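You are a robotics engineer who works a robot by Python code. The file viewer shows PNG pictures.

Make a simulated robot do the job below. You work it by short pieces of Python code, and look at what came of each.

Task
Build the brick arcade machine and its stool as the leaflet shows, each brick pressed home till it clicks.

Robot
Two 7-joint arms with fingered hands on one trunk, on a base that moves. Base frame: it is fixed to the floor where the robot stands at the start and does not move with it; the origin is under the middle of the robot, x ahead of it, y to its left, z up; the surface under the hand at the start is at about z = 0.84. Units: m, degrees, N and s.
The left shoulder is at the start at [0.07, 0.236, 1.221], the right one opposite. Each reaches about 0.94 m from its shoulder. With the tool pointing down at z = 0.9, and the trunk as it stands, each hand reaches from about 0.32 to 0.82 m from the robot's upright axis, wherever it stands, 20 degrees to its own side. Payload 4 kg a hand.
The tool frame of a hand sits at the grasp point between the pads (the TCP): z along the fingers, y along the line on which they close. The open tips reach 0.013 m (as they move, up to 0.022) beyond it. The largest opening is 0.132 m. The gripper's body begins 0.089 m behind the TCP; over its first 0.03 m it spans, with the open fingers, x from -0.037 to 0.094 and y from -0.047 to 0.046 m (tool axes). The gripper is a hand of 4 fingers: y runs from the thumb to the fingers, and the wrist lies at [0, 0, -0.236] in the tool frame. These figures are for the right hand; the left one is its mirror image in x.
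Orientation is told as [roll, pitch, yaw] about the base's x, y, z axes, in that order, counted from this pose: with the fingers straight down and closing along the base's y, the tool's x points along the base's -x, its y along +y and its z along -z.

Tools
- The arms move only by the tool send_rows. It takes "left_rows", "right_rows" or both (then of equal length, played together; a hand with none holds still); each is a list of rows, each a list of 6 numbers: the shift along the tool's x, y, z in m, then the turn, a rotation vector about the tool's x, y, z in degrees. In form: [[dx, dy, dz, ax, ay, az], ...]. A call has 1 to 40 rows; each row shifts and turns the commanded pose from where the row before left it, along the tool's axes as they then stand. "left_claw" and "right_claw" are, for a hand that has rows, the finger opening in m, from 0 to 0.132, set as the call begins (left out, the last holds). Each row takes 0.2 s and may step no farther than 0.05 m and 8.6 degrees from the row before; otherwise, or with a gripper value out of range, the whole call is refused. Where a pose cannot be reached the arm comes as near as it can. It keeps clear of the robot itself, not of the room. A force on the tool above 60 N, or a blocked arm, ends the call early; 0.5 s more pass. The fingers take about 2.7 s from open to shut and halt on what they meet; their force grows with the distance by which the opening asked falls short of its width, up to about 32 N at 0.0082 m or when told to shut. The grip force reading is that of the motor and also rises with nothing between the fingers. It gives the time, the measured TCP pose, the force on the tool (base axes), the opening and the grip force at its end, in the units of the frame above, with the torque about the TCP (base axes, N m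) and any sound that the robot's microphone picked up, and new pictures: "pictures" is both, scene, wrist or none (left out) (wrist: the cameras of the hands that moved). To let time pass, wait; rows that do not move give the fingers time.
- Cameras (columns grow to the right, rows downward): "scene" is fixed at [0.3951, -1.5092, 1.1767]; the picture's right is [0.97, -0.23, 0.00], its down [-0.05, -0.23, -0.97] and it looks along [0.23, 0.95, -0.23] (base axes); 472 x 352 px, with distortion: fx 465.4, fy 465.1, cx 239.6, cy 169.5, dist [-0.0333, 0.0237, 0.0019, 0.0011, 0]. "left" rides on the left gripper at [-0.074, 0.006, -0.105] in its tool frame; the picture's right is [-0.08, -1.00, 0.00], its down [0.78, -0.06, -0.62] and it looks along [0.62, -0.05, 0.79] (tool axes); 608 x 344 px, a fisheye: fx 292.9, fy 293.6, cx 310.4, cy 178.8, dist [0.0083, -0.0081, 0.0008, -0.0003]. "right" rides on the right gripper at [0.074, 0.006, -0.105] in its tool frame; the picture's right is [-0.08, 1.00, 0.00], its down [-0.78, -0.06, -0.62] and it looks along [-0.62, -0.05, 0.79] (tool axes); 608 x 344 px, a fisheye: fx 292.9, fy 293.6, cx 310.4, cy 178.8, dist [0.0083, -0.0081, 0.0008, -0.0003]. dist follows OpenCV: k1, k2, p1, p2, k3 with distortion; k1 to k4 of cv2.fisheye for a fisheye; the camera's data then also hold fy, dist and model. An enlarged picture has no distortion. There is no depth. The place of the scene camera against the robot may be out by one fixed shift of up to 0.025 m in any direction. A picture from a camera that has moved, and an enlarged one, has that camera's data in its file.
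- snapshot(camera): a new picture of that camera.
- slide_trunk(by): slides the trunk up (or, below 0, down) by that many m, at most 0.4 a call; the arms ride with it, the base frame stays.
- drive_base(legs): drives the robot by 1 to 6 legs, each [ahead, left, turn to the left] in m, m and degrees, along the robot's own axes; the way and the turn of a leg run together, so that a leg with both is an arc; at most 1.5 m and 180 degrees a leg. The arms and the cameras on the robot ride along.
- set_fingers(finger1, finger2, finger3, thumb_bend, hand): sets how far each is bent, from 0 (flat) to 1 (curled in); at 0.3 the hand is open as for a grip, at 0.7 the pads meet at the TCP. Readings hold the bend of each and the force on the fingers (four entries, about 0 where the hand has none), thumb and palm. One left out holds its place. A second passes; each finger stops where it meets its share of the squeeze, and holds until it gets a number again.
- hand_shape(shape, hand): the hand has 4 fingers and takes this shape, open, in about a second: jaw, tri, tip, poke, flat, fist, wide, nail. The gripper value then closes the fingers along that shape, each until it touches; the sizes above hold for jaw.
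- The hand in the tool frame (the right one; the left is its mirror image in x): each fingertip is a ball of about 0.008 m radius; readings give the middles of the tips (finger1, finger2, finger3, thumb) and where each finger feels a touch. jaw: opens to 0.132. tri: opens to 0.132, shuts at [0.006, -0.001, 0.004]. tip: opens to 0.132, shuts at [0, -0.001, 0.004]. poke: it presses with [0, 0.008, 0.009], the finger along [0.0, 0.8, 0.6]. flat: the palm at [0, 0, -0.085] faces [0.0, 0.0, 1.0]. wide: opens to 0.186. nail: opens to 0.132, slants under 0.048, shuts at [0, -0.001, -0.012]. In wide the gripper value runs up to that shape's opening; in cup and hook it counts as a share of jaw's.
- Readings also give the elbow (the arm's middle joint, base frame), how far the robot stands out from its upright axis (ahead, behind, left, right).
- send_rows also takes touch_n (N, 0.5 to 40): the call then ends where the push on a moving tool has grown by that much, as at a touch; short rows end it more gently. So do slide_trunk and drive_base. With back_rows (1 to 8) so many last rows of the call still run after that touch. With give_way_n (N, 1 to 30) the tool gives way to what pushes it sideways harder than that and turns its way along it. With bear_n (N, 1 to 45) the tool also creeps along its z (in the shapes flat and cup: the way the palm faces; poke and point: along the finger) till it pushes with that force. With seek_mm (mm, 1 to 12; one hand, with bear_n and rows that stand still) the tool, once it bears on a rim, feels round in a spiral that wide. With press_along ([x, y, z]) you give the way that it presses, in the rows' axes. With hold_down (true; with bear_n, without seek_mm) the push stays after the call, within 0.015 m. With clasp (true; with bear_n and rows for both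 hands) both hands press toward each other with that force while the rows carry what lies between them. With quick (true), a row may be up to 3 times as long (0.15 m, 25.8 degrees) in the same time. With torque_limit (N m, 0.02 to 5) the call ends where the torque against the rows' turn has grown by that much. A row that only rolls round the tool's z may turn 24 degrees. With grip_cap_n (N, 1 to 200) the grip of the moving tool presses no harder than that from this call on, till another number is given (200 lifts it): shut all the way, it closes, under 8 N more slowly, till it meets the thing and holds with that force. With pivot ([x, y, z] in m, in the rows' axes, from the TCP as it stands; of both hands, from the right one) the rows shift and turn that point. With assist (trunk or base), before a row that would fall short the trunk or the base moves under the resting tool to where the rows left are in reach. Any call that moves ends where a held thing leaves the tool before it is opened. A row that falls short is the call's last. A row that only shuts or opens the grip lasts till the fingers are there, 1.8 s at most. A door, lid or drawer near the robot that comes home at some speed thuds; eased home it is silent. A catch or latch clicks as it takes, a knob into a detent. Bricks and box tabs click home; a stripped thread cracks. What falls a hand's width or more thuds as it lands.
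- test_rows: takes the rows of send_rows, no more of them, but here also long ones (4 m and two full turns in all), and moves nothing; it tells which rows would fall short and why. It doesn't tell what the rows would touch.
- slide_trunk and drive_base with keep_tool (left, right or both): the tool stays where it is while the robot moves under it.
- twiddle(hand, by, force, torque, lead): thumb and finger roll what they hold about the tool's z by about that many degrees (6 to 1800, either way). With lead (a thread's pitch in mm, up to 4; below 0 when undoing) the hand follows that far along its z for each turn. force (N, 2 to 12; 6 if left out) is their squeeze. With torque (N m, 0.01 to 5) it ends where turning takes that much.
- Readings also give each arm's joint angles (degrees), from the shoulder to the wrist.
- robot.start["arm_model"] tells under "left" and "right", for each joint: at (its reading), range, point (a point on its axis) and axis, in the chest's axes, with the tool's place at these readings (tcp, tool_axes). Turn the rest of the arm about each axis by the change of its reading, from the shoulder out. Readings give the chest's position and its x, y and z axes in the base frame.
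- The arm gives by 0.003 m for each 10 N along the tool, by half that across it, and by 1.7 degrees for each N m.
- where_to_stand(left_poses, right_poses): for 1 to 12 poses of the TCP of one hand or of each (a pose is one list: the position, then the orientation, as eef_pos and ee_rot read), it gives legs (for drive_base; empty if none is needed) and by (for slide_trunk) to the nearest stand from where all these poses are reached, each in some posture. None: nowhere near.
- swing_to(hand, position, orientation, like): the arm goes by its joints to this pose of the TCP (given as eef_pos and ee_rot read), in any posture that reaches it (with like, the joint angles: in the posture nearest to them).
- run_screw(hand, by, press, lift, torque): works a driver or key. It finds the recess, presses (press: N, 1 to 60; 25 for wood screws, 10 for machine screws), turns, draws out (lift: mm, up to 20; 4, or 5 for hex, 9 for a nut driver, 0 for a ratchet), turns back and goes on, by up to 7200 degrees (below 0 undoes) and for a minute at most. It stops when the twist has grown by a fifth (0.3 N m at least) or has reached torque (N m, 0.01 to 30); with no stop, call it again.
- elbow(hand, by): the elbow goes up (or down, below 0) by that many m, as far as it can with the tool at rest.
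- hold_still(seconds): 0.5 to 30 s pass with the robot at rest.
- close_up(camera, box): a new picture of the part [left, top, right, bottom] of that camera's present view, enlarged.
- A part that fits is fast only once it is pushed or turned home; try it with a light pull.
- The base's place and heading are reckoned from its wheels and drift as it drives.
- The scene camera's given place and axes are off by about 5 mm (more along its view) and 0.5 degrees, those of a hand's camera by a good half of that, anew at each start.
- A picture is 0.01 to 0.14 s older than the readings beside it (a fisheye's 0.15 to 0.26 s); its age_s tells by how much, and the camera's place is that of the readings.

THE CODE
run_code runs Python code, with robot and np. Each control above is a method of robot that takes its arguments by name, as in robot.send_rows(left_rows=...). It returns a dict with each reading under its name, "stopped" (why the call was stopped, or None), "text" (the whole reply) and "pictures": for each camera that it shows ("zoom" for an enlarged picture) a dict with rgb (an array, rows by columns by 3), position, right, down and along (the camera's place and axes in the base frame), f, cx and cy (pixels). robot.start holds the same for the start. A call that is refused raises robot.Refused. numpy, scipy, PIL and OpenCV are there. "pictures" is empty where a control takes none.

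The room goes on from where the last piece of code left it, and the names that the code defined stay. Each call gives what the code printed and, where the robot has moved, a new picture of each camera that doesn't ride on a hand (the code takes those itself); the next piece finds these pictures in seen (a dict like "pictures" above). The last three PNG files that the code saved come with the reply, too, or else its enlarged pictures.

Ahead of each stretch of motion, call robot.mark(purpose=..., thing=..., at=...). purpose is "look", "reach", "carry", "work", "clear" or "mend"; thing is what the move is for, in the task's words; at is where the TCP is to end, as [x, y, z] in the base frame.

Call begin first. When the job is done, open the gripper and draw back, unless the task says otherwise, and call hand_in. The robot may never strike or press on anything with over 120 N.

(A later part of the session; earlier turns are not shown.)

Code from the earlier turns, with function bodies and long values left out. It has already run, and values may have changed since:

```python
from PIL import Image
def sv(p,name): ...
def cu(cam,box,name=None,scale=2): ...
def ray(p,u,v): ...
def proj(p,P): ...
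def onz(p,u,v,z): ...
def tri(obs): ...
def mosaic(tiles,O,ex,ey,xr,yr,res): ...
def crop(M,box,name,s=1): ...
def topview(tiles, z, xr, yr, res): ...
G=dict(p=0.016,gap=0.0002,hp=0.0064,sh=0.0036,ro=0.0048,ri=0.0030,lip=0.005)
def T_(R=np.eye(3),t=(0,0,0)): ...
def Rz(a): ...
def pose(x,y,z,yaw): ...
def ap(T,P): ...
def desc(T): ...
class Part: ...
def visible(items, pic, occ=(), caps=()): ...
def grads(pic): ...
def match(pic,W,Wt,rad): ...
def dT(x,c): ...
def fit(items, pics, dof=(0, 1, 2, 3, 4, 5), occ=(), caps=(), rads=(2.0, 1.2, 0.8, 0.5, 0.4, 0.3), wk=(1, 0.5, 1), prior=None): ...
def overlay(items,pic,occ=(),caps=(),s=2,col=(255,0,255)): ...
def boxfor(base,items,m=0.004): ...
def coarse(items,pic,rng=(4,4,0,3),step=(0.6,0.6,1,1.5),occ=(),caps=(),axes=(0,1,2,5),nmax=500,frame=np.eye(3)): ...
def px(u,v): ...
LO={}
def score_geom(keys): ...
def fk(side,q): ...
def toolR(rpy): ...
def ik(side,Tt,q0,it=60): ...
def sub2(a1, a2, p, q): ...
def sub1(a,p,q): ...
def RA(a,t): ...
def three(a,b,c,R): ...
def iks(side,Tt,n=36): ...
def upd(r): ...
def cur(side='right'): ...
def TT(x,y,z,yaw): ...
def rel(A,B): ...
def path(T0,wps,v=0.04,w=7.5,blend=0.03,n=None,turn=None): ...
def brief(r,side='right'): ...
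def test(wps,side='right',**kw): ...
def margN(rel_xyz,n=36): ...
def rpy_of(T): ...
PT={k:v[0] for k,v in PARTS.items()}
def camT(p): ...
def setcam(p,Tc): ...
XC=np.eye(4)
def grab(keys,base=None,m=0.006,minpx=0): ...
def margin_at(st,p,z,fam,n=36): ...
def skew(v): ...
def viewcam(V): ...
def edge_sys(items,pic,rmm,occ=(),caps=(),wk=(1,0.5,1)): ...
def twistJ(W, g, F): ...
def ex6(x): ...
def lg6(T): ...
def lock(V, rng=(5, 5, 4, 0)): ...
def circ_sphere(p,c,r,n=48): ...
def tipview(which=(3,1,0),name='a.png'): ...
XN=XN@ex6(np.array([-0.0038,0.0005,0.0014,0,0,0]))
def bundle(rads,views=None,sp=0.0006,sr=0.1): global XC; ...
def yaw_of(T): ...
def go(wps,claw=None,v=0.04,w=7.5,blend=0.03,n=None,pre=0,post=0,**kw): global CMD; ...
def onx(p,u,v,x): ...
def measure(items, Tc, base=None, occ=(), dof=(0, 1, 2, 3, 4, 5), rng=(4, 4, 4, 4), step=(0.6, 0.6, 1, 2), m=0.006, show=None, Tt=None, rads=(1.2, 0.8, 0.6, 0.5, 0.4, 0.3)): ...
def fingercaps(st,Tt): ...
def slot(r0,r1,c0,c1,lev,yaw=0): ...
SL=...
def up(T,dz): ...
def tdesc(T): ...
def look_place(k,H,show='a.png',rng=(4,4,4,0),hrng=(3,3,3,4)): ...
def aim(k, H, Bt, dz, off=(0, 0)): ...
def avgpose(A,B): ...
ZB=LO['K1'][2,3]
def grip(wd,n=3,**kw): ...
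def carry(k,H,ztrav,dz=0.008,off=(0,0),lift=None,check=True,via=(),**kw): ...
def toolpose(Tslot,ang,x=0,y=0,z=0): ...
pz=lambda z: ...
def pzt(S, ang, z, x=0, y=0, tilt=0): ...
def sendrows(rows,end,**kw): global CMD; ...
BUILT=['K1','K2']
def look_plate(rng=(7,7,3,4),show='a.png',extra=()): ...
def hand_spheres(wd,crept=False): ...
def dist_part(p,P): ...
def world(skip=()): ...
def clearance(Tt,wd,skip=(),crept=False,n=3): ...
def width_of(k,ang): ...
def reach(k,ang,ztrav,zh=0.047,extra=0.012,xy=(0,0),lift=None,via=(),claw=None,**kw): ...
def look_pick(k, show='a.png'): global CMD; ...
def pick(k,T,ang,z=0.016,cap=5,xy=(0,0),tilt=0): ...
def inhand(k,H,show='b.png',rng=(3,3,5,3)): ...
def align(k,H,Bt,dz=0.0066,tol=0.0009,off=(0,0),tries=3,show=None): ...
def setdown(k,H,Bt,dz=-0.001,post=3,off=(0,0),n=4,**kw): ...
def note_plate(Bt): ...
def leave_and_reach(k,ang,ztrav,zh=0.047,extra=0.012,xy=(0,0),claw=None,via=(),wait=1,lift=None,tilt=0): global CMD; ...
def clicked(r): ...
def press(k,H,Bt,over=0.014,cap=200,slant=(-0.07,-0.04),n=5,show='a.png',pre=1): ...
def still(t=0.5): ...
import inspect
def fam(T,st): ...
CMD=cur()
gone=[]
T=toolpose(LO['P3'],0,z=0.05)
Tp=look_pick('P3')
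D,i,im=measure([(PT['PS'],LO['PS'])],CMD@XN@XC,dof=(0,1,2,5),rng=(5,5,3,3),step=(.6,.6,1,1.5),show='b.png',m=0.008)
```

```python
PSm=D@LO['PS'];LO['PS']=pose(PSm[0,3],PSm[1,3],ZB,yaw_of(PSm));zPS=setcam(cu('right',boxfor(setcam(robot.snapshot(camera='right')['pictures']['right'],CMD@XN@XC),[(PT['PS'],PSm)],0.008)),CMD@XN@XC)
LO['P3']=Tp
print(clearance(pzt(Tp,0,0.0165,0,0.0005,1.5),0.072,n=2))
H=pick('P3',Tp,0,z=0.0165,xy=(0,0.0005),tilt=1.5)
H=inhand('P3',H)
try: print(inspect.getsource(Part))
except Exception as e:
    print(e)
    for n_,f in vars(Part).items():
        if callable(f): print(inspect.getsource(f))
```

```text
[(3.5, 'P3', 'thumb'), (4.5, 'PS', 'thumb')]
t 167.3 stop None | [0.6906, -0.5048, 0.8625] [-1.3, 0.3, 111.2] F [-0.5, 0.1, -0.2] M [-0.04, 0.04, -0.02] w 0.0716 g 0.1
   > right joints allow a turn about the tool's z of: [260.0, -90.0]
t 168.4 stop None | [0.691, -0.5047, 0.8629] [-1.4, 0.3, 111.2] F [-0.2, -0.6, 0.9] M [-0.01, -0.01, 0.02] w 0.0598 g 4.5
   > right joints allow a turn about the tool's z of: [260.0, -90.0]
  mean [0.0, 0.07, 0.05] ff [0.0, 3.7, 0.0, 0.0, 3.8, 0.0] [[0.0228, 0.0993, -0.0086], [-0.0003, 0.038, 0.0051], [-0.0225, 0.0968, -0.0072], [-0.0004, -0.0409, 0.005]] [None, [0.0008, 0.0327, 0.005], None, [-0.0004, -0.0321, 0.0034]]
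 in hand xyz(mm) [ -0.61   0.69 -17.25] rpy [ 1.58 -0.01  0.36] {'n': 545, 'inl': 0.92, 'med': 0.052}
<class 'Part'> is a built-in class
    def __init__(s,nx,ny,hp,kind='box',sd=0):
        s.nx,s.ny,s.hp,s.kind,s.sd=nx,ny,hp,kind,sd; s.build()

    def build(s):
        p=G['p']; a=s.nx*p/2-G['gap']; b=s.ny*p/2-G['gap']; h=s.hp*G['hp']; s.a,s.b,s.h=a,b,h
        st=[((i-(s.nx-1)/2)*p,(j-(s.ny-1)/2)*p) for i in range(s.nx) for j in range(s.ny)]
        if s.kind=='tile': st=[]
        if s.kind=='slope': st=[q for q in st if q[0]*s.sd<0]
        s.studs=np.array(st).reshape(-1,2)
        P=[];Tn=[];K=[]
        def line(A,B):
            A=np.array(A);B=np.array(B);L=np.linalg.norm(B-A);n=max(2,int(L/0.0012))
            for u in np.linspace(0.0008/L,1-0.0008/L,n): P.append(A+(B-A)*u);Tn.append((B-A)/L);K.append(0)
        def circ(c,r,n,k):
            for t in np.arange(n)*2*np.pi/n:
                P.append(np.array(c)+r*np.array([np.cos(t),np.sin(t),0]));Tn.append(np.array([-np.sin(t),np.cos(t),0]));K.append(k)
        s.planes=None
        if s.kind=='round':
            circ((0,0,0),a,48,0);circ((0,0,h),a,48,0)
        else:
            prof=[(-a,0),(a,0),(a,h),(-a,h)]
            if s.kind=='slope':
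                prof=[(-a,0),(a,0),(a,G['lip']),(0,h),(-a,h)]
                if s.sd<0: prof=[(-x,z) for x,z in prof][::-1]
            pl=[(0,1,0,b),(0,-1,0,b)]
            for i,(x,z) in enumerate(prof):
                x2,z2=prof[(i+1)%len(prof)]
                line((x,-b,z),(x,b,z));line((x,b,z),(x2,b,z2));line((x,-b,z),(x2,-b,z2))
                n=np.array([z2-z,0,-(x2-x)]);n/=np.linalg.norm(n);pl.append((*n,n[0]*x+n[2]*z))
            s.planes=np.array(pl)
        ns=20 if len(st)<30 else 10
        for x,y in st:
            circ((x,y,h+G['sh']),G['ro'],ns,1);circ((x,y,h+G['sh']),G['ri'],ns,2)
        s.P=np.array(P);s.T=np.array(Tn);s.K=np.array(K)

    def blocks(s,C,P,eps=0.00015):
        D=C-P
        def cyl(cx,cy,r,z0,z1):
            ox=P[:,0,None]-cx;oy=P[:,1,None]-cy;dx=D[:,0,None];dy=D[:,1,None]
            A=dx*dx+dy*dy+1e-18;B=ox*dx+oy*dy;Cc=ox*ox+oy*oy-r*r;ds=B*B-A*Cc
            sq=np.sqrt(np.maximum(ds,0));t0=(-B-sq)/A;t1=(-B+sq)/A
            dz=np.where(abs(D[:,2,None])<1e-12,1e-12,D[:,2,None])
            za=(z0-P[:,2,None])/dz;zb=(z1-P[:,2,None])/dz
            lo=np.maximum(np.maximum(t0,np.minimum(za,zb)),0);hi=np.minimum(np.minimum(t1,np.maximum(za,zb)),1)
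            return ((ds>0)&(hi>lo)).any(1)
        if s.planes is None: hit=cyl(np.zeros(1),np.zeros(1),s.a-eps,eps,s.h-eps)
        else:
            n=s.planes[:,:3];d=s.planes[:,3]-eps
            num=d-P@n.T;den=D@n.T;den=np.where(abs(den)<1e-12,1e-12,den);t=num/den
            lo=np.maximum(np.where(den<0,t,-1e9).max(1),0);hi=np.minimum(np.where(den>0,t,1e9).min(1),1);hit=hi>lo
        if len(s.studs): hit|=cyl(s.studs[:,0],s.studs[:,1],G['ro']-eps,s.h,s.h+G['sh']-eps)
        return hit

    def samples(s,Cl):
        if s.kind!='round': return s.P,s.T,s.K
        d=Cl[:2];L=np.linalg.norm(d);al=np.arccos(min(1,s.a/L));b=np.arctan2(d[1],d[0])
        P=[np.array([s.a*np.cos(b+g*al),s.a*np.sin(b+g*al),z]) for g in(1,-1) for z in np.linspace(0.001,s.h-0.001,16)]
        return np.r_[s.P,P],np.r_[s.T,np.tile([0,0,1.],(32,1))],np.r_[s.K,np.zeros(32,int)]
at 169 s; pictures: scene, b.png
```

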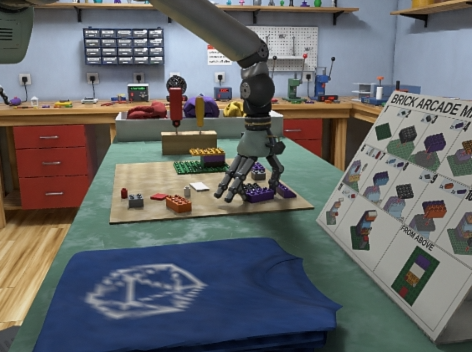

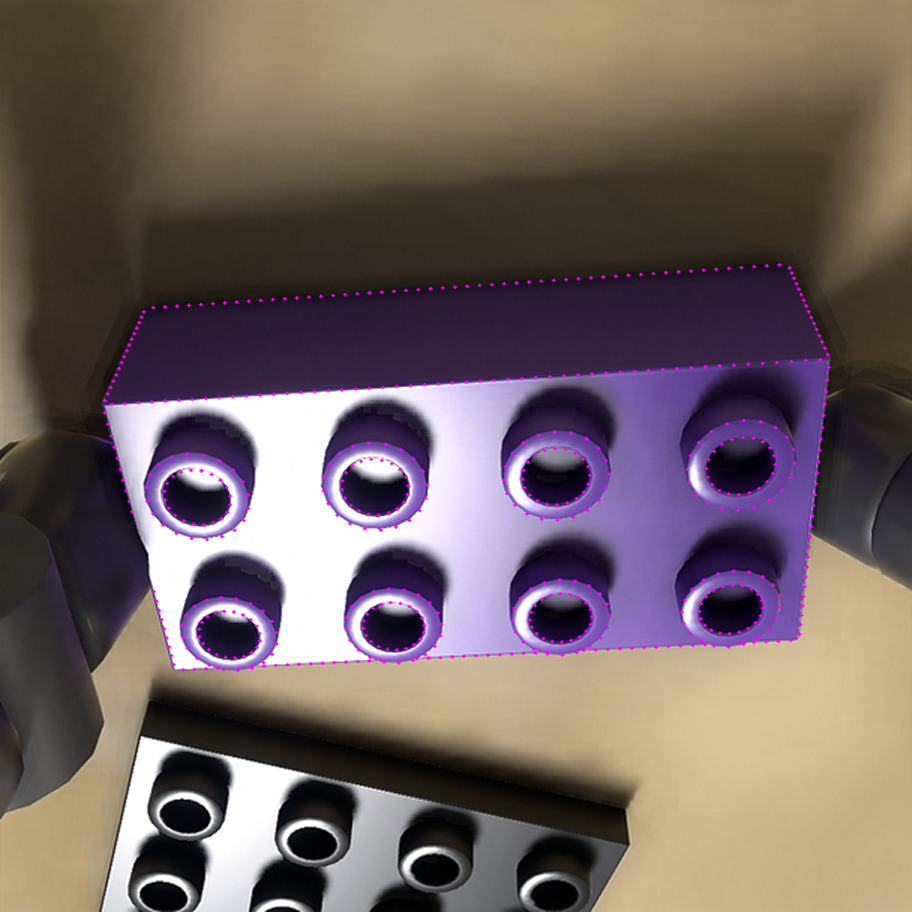

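```python
print(G)
for lip in(0.003,0.004,0.005,0.006,0.0064):
    G0=G['lip'];G['lip']=lip;q=Part(2,4,3,'slope',1);G['lip']=G0
    D2,info=fit([(q,PSm)],[zPS],dof=(0,1,2,5),rads=(.6,.4,.3));print(lip,info)
r=carry('P3',H,0.94,dz=0.011,lift=0.915)
H,Bt,E=look_place('P3',H)
```

```text
{'p': 0.016, 'gap': 0.0003, 'hp': 0.0064, 'sh': 0.0041, 'ro': 0.0046, 'ri': 0.00295, 'lip': 0.005}
0.003 {'n': 487, 'inl': 0.54, 'med': 0.056}
0.004 {'n': 488, 'inl': 0.55, 'med': 0.056}
0.005 {'n': 487, 'inl': 0.54, 'med': 0.059}
0.006 {'n': 488, 'inl': 0.55, 'med': 0.062}
0.0064 {'n': 486, 'inl': 0.56, 'med': 0.081}
t 173.7 stop None | [0.6609, -0.1634, 0.9255] [-1.5, -0.3, 0.1] F [-0.4, 0.5, 0.0] M [0.04, 0.0, -0.01] w 0.0593 g 5.6
   > right joints allow a turn about the tool's z of: [110.0, -250.0]
 in hand xyz(mm) [ -0.62   0.19 -16.95] rpy [ 0.88 -0.44  0.12] {'n': 542, 'inl': 0.97, 'med': 0.03}
 plate xyz(mm) [ 610.51 -164.01  845.16] rpy [ 0.08 -0.01  0.44] {'n': 1568, 'inl': 0.84, 'med': 0.061}
 brick vs slot xyz(mm) [ 1.87  0.07 12.18] rpy [-0.7  -0.73 -0.21]
at 174 s; pictures: scene, a.png
```

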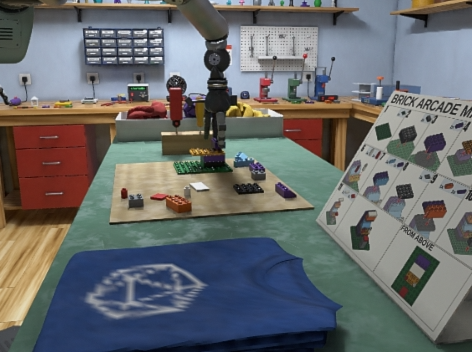

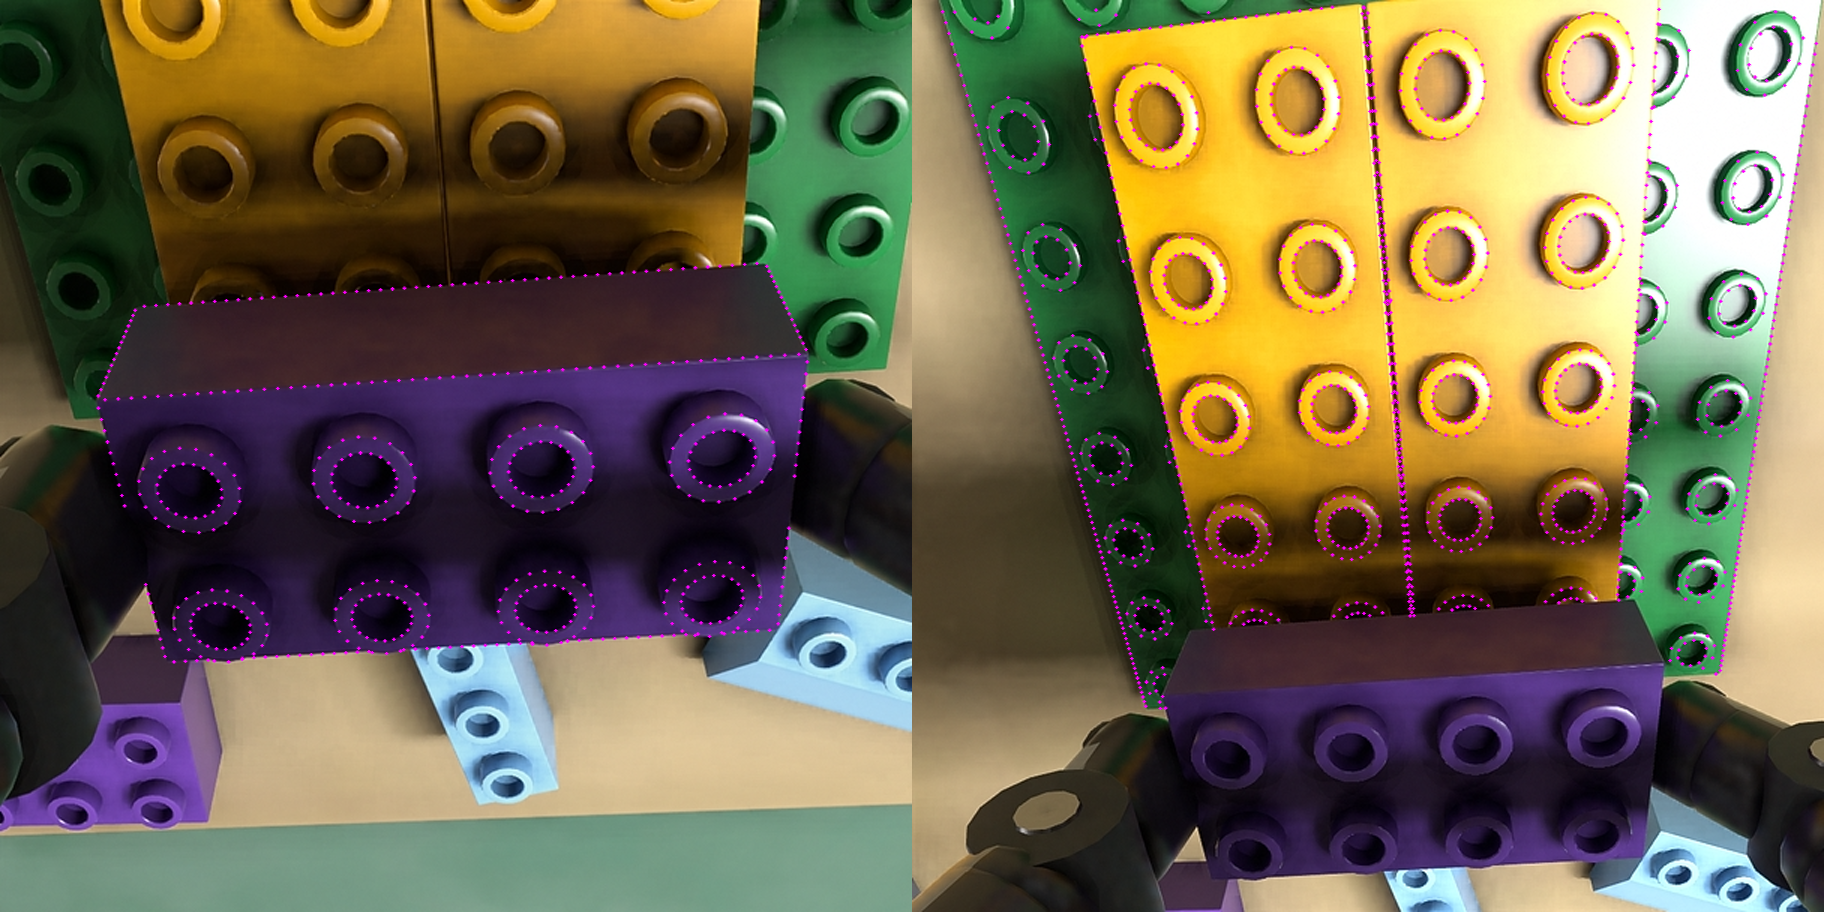

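```python
H,Bt,E=align('P3',H,Bt)
r=setdown('P3',H,Bt,dz=0)
H,Bt,E=look_place('P3',H,hrng=(1.5,1.5,3,2))
```

```text
t 174.7 stop None | [0.6584, -0.1634, 0.92] [-1.1, 0.6, 0.1] F [0.9, 0.3, -0.1] M [0.02, 0.01, 0.02] w 0.0593 g 5.3
   > right joints allow a turn about the tool's z of: [110.0, -250.0]
 in hand xyz(mm) [ -0.63   0.2  -16.9 ] rpy [ 0.89 -0.43  0.13] {'n': 542, 'inl': 0.96, 'med': 0.031}
 plate xyz(mm) [ 608.48 -163.05  845.4 ] rpy [-0.08  0.14  0.41] {'n': 1548, 'inl': 0.89, 'med': 0.068}
 brick vs slot xyz(mm) [ 0.97 -0.91  6.63] rpy [-0.13  0.03 -0.18]
t 175.8 stop None | [0.6585, -0.1624, 0.9202] [-1.1, 0.6, 0.1] F [-0.6, 0.0, -0.3] M [-0.03, 0.04, 0.0] w 0.0593 g 4.7
   > right joints allow a turn about the tool's z of: [110.0, -250.0]
 in hand xyz(mm) [ -0.62   0.2  -16.9 ] rpy [ 0.87 -0.45  0.12] {'n': 542, 'inl': 0.96, 'med': 0.031}
 plate xyz(mm) [ 609.24 -163.61  846.26] rpy [-0.09  0.14  0.42] {'n': 1499, 'inl': 0.85, 'med': 0.062}
 brick vs slot xyz(mm) [0.33 0.64 5.97] rpy [-0.14  0.01 -0.19]
t 177.3 stop None | [0.6592, -0.1638, 0.9172] [-0.5, 0.4, 0.6] F [-1.5, 0.0, 4.7] M [-0.01, -0.02, -0.03] w 0.0593 g 4.8
   > right joints allow a turn about the tool's z of: [110.0, -250.0]
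  mean [-0.83, -0.81, 4.43] ff [0.1, 4.5, 0.0, 0.0, 5.5, 0.0] [0.0008, 0.0372, 0.0054] [-0.0001, -0.0408, 0.0032]
 in hand xyz(mm) [ -1.02  -0.18 -15.51] rpy [ 0.51 -0.02 -0.15] {'n': 543, 'inl': 0.96, 'med': 0.034}
 plate xyz(mm) [ 609.91 -164.4   847.16] rpy [0.09 0.08 0.41] {'n': 1523, 'inl': 0.89, 'med': 0.064}
 brick vs slot xyz(mm) [0.09 0.01 3.41] rpy [-0.07  0.3   0.04]
at 177 s; pictures: scene, a.png
```

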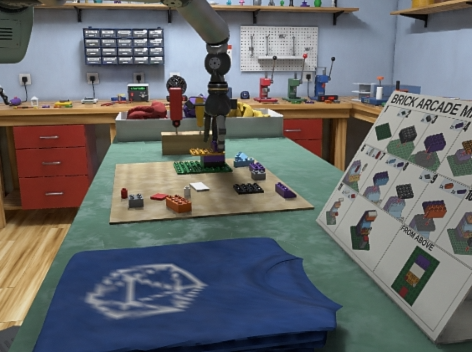

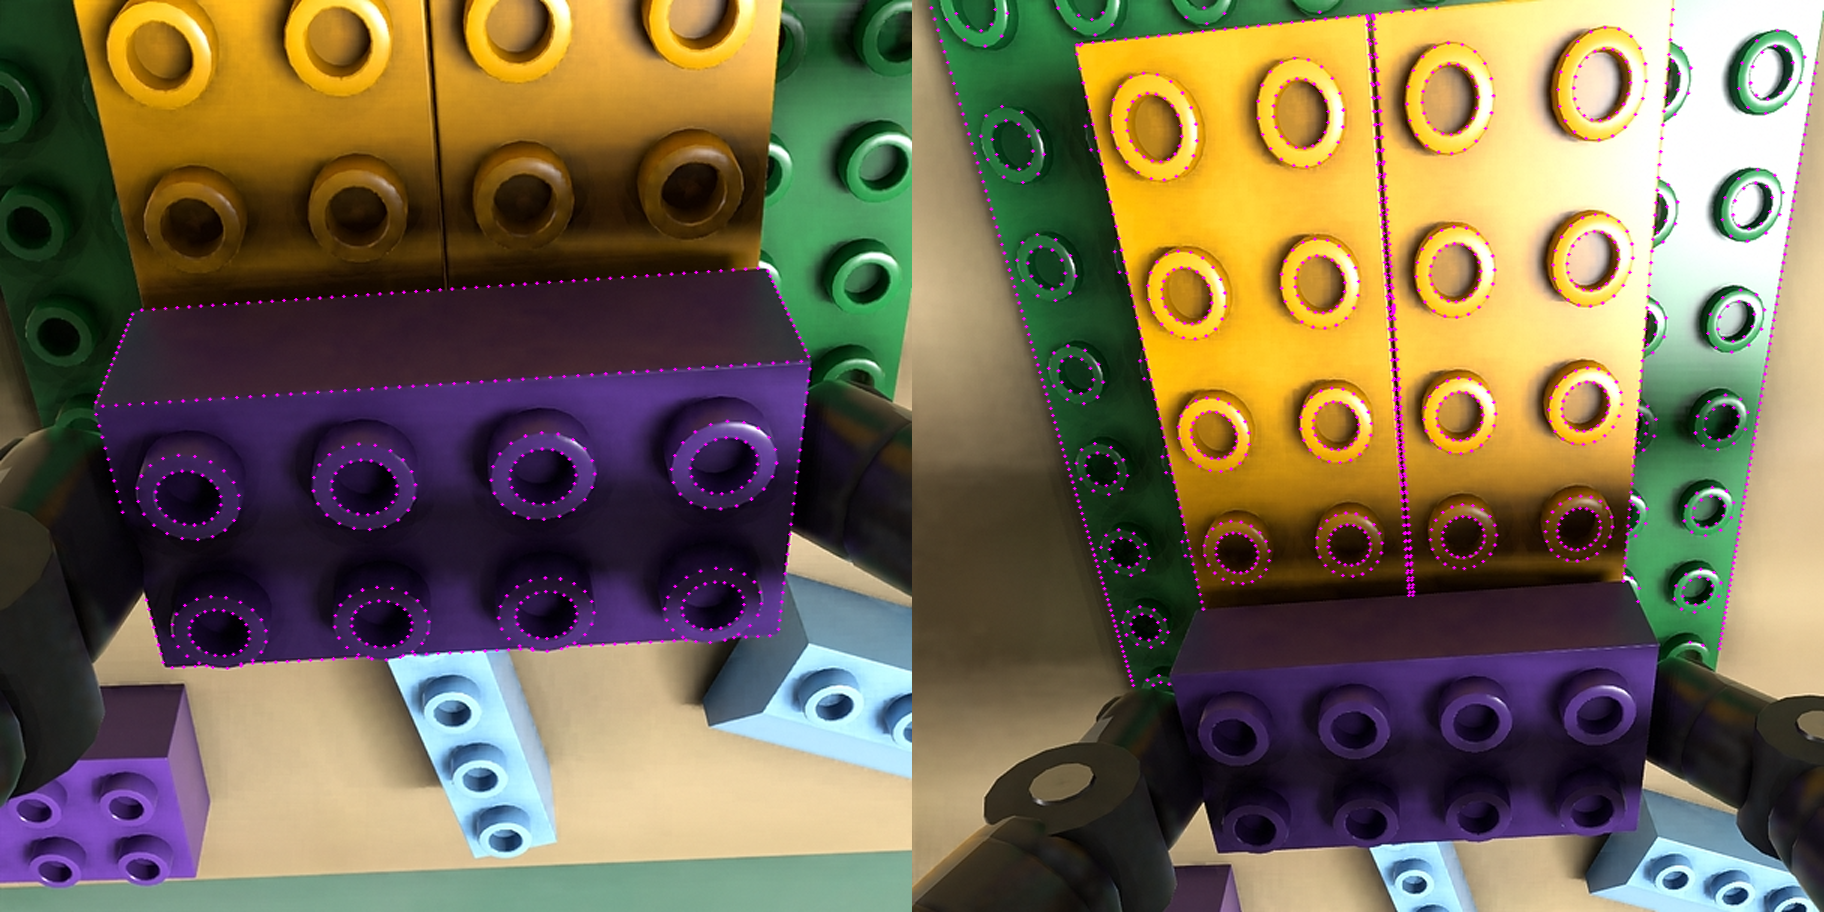

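```python
r,H,Bt,E=press('P3',H,Bt,over=0.015,show=None)
cu('scene',[170,110,249,184],'b.png',1.2)
```

```text
t 179.0 stop None | [0.6591, -0.1633, 0.9099] [-0.6, 0.2, 0.4] F [0.3, -2.2, 23.8] M [-0.08, -0.01, 0.01] w 0.0568 g 32.2
   > right joints allow a turn about the tool's z of: [110.0, -250.0]
   > heard: click
  mean [0.2, -2.16, 24.03] ff [0.0, 33.5, 0.0, 0.1, 35.7, 0.0] [0.0002, 0.0344, 0.0035] [-0.0004, -0.0392, 0.0034]
 in hand xyz(mm) [ -0.94  -0.28 -12.87] rpy [ 0.55 -0.15 -0.09] {'n': 529, 'inl': 0.95, 'med': 0.035}
 plate xyz(mm) [ 609.98 -164.05  845.95] rpy [-0.08  0.11  0.35] {'n': 1464, 'inl': 0.89, 'med': 0.063}
 brick vs slot xyz(mm) [ 0.04 -0.04 -0.02] rpy [ 0.03 -0.06 -0.04]
at 179 s; pictures: scene, b.png
```

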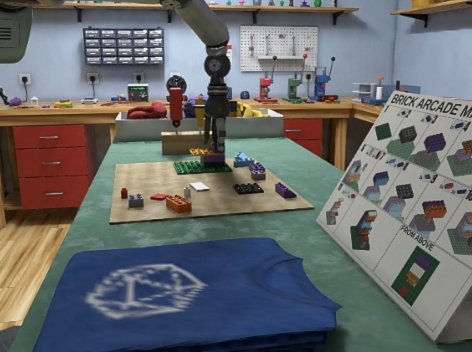

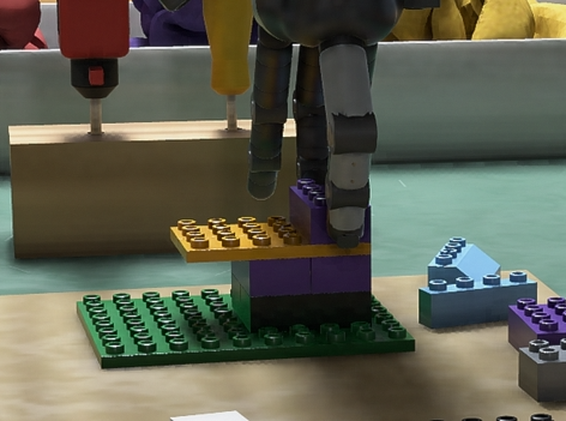

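```python
note_plate(Bt);BUILT.append('P3')
r=leave_and_reach('BS',180,0.952,zh=0.05,extra=0.014)
Tp=look_pick('BS')
```

```text
t 182.0 stop None | [0.7489, -0.0873, 0.8966] [-0.2, 0.5, -21.9] F [-0.3, -0.2, 0.5] M [-0.01, -0.03, 0.03] w 0.0777 g 0.0
   > right joints allow a turn about the tool's z of: [120.0, -260.0]
  mean [0.2, -0.38, -0.19] ff [0.0, 0.1, 0.0, 0.0, 0.1, 0.1] [0.0001, 0.0472, 0.0048] [-0.0005, -0.0475, 0.0025]
 part xyz(mm) [749.18 -89.15 846.41] rpy [  0.    0.  157.7] {'n': 460, 'inl': 0.84, 'med': 0.038} moved [-0.2 -3.1  0.1]
at 182 s; pictures: scene, a.png
```

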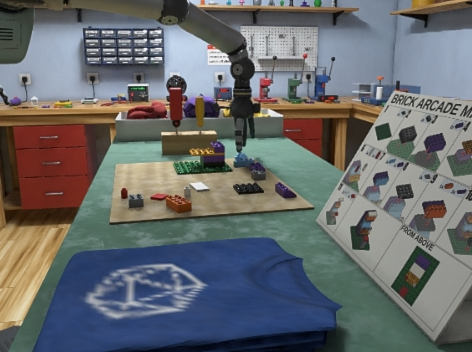

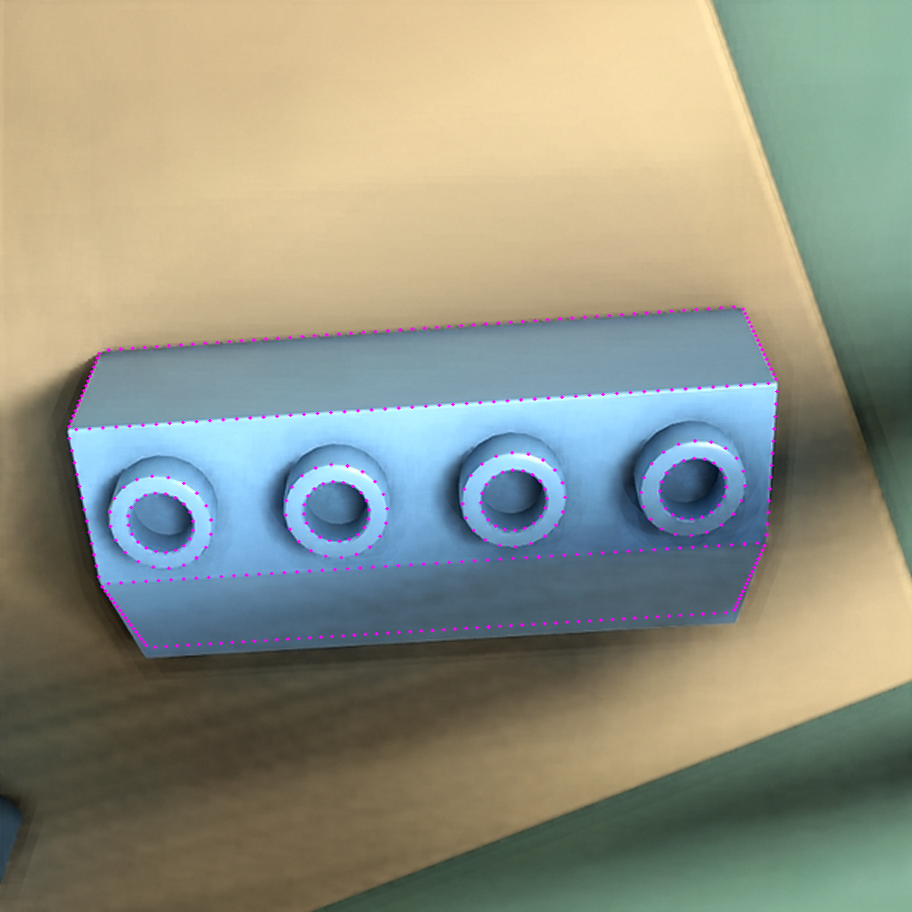

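```python
best=None
for lip in(0.0064,0.007,0.0075,0.008,0.0085):
    G['lip']=lip;q=Part(2,4,3,'slope',-1)
    D2,info,_=measure([(q,Tp)],CMD@XN@XC,dof=(0,1,2,5),rng=None,m=0.008,rads=(.5,.3,.2));print(lip,info)
    if best is None or info['inl']>best[0]: best=(info['inl'],lip)
G['lip']=best[1];PT['BS'].build();PT['PS'].build()
LO['BS']=Tp
print(clearance(pzt(Tp,180,0.016,0.001),0.0774,n=3))
H=pick('BS',Tp,180,z=0.016,xy=(0.001,0))
H=inhand('BS',H)
```

```text
0.0064 {'n': 458, 'inl': 0.88, 'med': 0.039}
0.007 {'n': 458, 'inl': 0.98, 'med': 0.042}
0.0075 {'n': 458, 'inl': 0.98, 'med': 0.052}
0.008 {'n': 458, 'inl': 0.85, 'med': 0.04}
0.0085 {'n': 456, 'inl': 0.85, 'med': 0.038}
[(7.0, 'BS', 'thumb'), (12.1, 'B1', 'thumb'), (31.4, 'BP', 'thumb')]
t 183.2 stop None | [0.7476, -0.0886, 0.8628] [0.2, -0.3, -22.5] F [-0.7, -0.4, -0.7] M [-0.01, -0.01, 0.02] w 0.0777 g 0.0
   > right joints allow a turn about the tool's z of: [140.0, -270.0]
t 184.9 stop None | [0.7471, -0.0883, 0.8632] [0.2, -0.3, -22.5] F [-0.4, -0.1, 0.6] M [0.02, 0.02, -0.02] w 0.0591 g 5.2
   > right joints allow a turn about the tool's z of: [140.0, -270.0]
  mean [0.02, 0.26, -0.03] ff [0.0, 5.0, 0.0, 0.1, 5.0, 0.0] [[0.0227, 0.0942, -0.0051], [0.0002, 0.0366, 0.0051], [-0.0226, 0.0929, -0.0055], [0.0001, -0.0394, 0.0038]] [None, [-0.0003, 0.0314, 0.0045], None, [-0.0002, -0.0331, 0.0044]]
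 in hand xyz(mm) [  1.14  -0.74 -15.44] rpy [ -0.18  -0.1  180.  ] {'n': 441, 'inl': 0.95, 'med': 0.038}
at 185 s; pictures: scene, b.png
```

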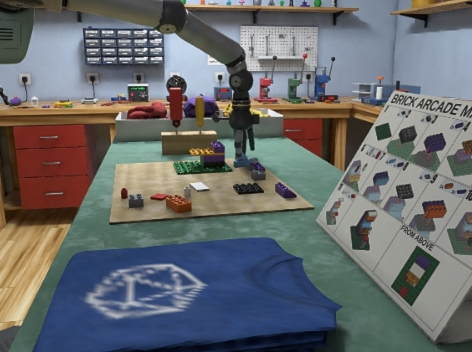

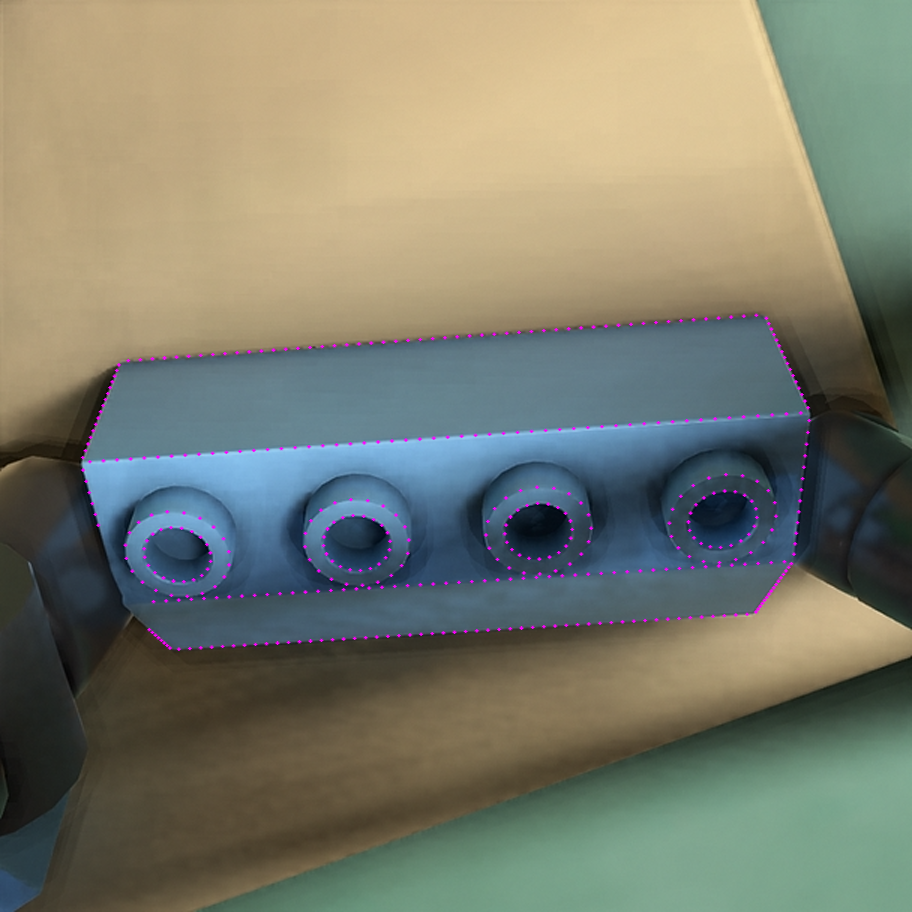

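```python
r=carry('BS',H,0.957,dz=0.012,off=(-0.005,0),lift=0.895,via=[TT(0.742,-0.092,0.957,45),TT(0.685,-0.13,0.962,120)],w=8.2)
H,Bt,E=look_place('BS',H)
```

```text
t 191.6 stop None | [0.6205, -0.1638, 0.9228] [-0.2, 0.1, -180.0] F [-0.1, 0.6, 0.4] M [0.0, 0.01, -0.01] w 0.0588 g 5.0
   > right joints allow a turn about the tool's z of: [280.0, -70.0]
 in hand xyz(mm) [  1.55  -0.53 -16.65] rpy [   1.03    1.87 -179.81] {'n': 430, 'inl': 0.99, 'med': 0.029}
 plate xyz(mm) [ 608.29 -165.47  844.49] rpy [-0.09 -0.03  0.07] {'n': 2347, 'inl': 0.87, 'med': 0.061}
 brick vs slot xyz(mm) [-5.27  2.15 10.46] rpy [1.32 1.8  0.12]
at 192 s; pictures: scene, a.png
```

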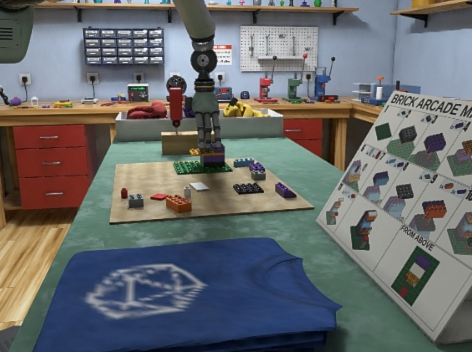

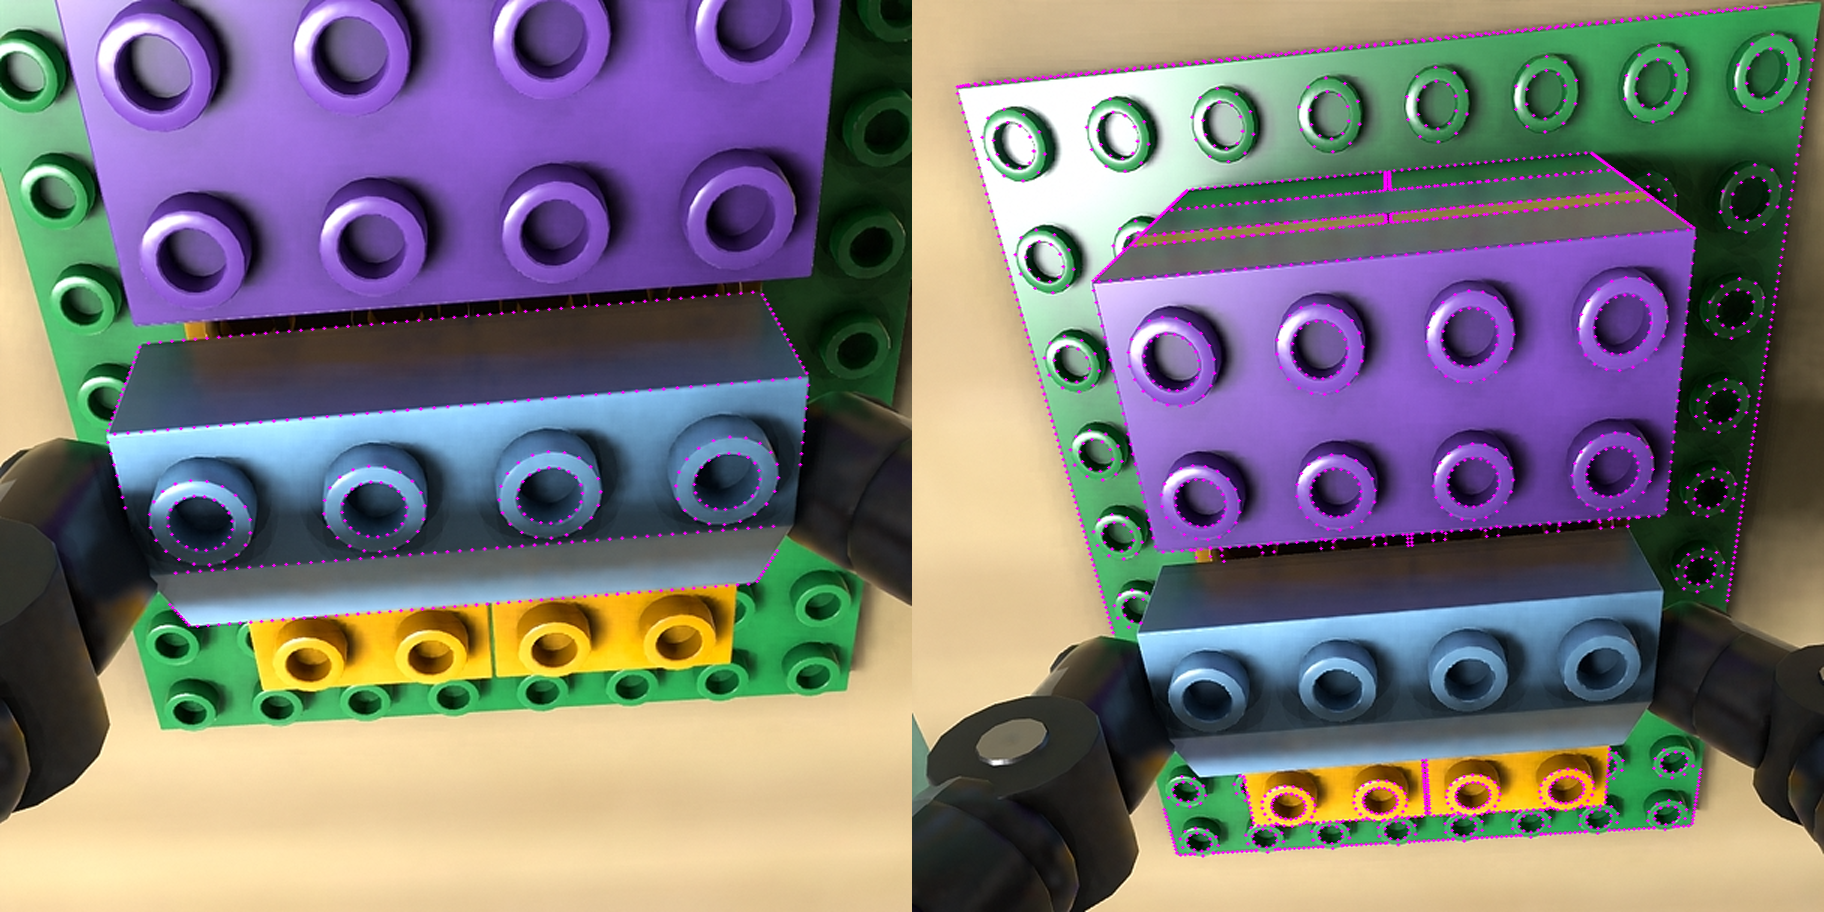

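```python
H,Bt,E=align('BS',H,Bt,off=(-0.0005,0),tol=0.001)
r=setdown('BS',H,Bt,dz=0)
H,Bt,E=look_place('BS',H,hrng=(1.5,1.5,3,2),show=None)
```

```text
t 192.7 stop None | [0.6244, -0.1649, 0.9194] [1.0, 1.7, -179.8] F [-0.1, -0.3, 0.1] M [-0.01, 0.01, -0.01] w 0.0588 g 5.1
   > right joints allow a turn about the tool's z of: [280.0, -70.0]
 in hand xyz(mm) [  1.56  -0.55 -16.65] rpy [   1.06    1.86 -179.84] {'n': 430, 'inl': 0.85, 'med': 0.033}
 plate xyz(mm) [ 608.7  -165.4   845.38] rpy [ 0.1  -0.12  0.21] {'n': 2428, 'inl': 0.88, 'med': 0.061}
 brick vs slot xyz(mm) [-1.24  0.81  6.09] rpy [-0.05  0.28  0.12]
t 193.9 stop None | [0.6257, -0.1648, 0.9195] [1.3, 2.1, -179.9] F [0.6, 0.5, 0.1] M [-0.04, 0.03, 0.0] w 0.0588 g 4.6
   > right joints allow a turn about the tool's z of: [280.0, -70.0]
 in hand xyz(mm) [  1.55  -0.55 -16.64] rpy [   1.07    1.85 -179.83] {'n': 430, 'inl': 0.85, 'med': 0.033}
 plate xyz(mm) [ 609.84 -164.26  844.8 ] rpy [-0.06 -0.08  0.1 ] {'n': 2432, 'inl': 0.87, 'med': 0.06}
 brick vs slot xyz(mm) [-0.99 -0.46  6.78] rpy [-0.18 -0.16  0.13]
t 195.4 stop None | [0.6267, -0.1651, 0.916] [0.8, 2.3, 179.7] F [-0.1, 0.1, 4.8] M [0.01, -0.02, 0.05] w 0.0589 g 5.3
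   > right joints allow a turn about the tool's z of: [280.0, -70.0]
  mean [-0.65, 0.23, 4.65] ff [0.0, 5.1, 0.1, 0.0, 5.4, 0.1] [0.0002, 0.0366, 0.0051] [-0.0005, -0.0396, 0.0026]
 in hand xyz(mm) [  1.9   -0.43 -14.63] rpy [   0.77    2.99 -179.48] {'n': 438, 'inl': 0.82, 'med': 0.035}
 plate xyz(mm) [ 609.52 -164.92  846.56] rpy [-0.04 -0.12  0.16] {'n': 2483, 'inl': 0.88, 'med': 0.061}
 brick vs slot xyz(mm) [-0.01 -0.03  3.51] rpy [-0.01  0.81  0.02]
at 195 s; pictures: scene, 589_zoom.png, 592_zoom.png, 593_zoom.png
```

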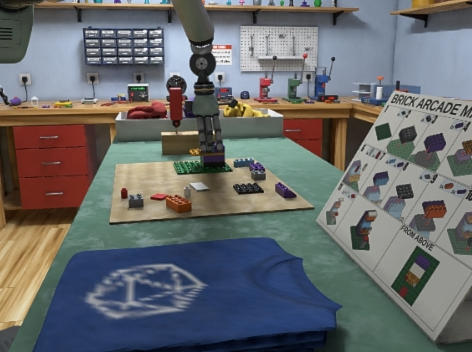

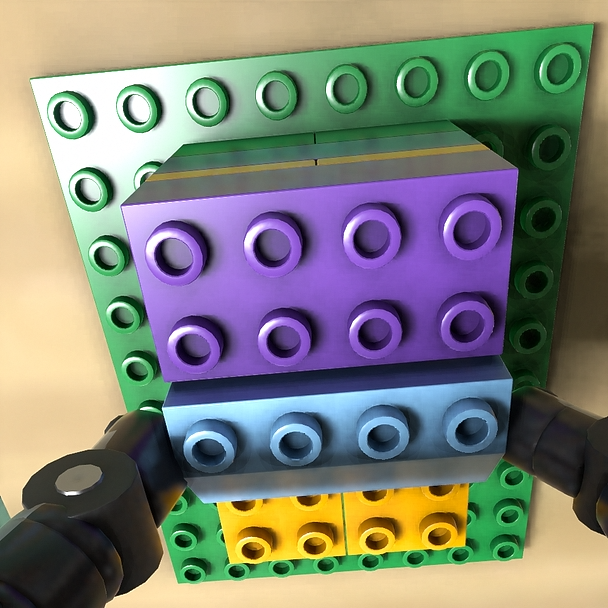

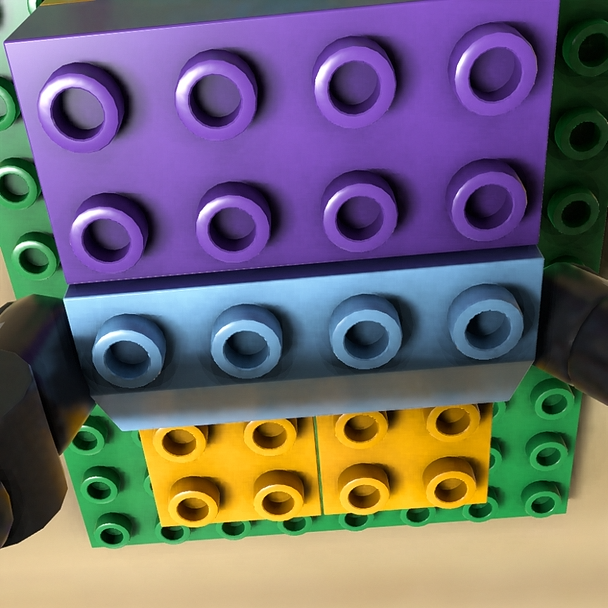

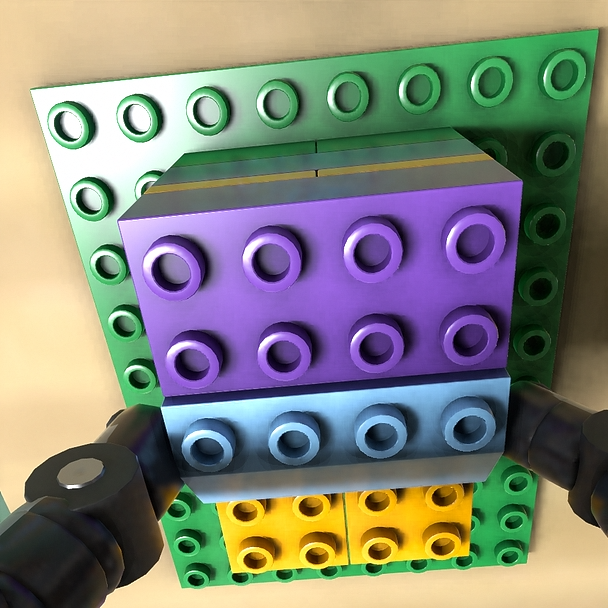

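```python
r,H,Bt,E=press('BS',H,Bt,over=0.015,show=None,slant=(-0.06,0.0))
cu('scene',[170,110,249,184],'b.png',1.2)
```

```text
t 197.1 stop None | [0.6258, -0.1629, 0.9088] [0.9, 2.7, 179.6] F [-0.6, -0.6, 24.5] M [-0.12, 0.01, 0.03] w 0.0567 g 32.2
   > right joints allow a turn about the tool's z of: [280.0, -70.0]
   > heard: click
  mean [-0.28, -1.09, 24.52] ff [0.1, 35.1, 0.0, 0.1, 34.0, 0.0] [0.0002, 0.0385, 0.0044] [0.0001, -0.0367, 0.0024]
 in hand xyz(mm) [  1.8    1.22 -12.35] rpy [   0.66    2.85 -179.45] {'n': 440, 'inl': 0.81, 'med': 0.026}
 plate xyz(mm) [ 608.71 -164.51  845.06] rpy [-0.22 -0.12  0.08] {'n': 2492, 'inl': 0.87, 'med': 0.06}
 brick vs slot xyz(mm) [-0.02 -0.02  0.1 ] rpy [-0.05  0.29  0.02]
at 197 s; pictures: scene, b.png
```

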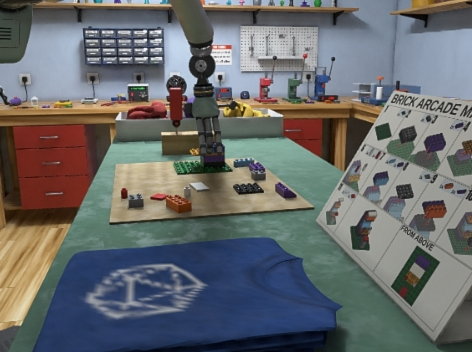

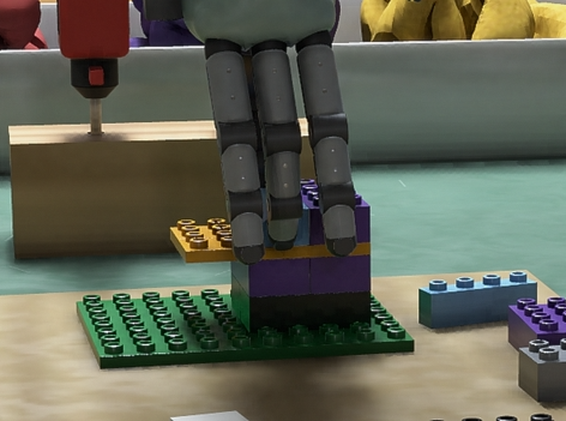

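```python
note_plate(Bt);BUILT.append('BS')
z1=cu('scene',[385,230,440,300]);z2=cu('scene',[395,155,472,215])
Image.fromarray(z1['rgb']).resize((z1['rgb'].shape[1]*2,z1['rgb'].shape[0]*2),Image.LANCZOS).save('a.png')
z3=cu('scene',[320,150,400,230],'b.png',2)
for k in('RR','RW'):
    for yaw in(-45,0,45,90,135,180):
        T=toolpose(LO['BP']@SL[k],yaw,z=0.014)
        print(k,yaw,clearance(T,0.012,skip=(k,),crept=True,n=2),clearance(T,0.024,skip=(k,),n=2))
```

```text
RR -45 [(0.3, 'Y1', 'thumb'), (2.8, 'BS', 'finger')] [(2.8, 'Y1', 'finger'), (3.4, 'BS', 'finger')]
RR 0 [(-3.1, 'Y1', 'thumb'), (4.0, 'Y2', 'thumb')] [(-3.0, 'Y1', 'thumb'), (-0.8, 'Y2', 'thumb')]
RR 45 [(-2.6, 'Y1', 'thumb'), (-1.8, 'BS', 'thumb')] [(-5.1, 'BS', 'thumb'), (-3.1, 'Y1', 'thumb')]
RR 90 [(-7.2, 'BS', 'thumb'), (-3.1, 'Y1', 'thumb')] [(-10.5, 'BS', 'thumb'), (-3.0, 'Y1', 'thumb')]
RR 135 [(0.3, 'Y1', 'thumb'), (1.0, 'BS', 'thumb')] [(1.4, 'BS', 'thumb'), (2.8, 'Y1', 'finger')]
RR 180 [(-3.1, 'Y1', 'finger'), (3.5, 'Y2', 'finger')] [(-3.1, 'Y1', 'finger'), (0.4, 'Y2', 'finger')]
RW -45 [(-8.7, 'P3', 'crept'), (-5.8, 'BS', 'finger')] [(-7.7, 'BS', 'finger'), (-3.1, 'Y2', 'finger')]
RW 0 [(-3.1, 'Y2', 'finger'), (3.5, 'Y1', 'finger')] [(-3.1, 'Y2', 'finger'), (0.4, 'Y1', 'finger')]
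RW 45 [(0.3, 'Y2', 'thumb'), (1.0, 'BS', 'thumb')] [(1.4, 'BS', 'thumb'), (2.8, 'Y2', 'finger')]
RW 90 [(-7.2, 'BS', 'thumb'), (-3.1, 'Y2', 'thumb')] [(-10.5, 'BS', 'thumb'), (-3.0, 'Y2', 'thumb')]
RW 135 [(-2.6, 'Y2', 'thumb'), (-1.8, 'BS', 'thumb')] [(-5.1, 'BS', 'thumb'), (-3.1, 'Y2', 'thumb')]
RW 180 [(-3.1, 'Y2', 'thumb'), (4.0, 'Y1', 'thumb')] [(-3.0, 'Y2', 'thumb'), (-0.8, 'Y1', 'thumb')]
at 197 s; pictures: a.png, b.png
```

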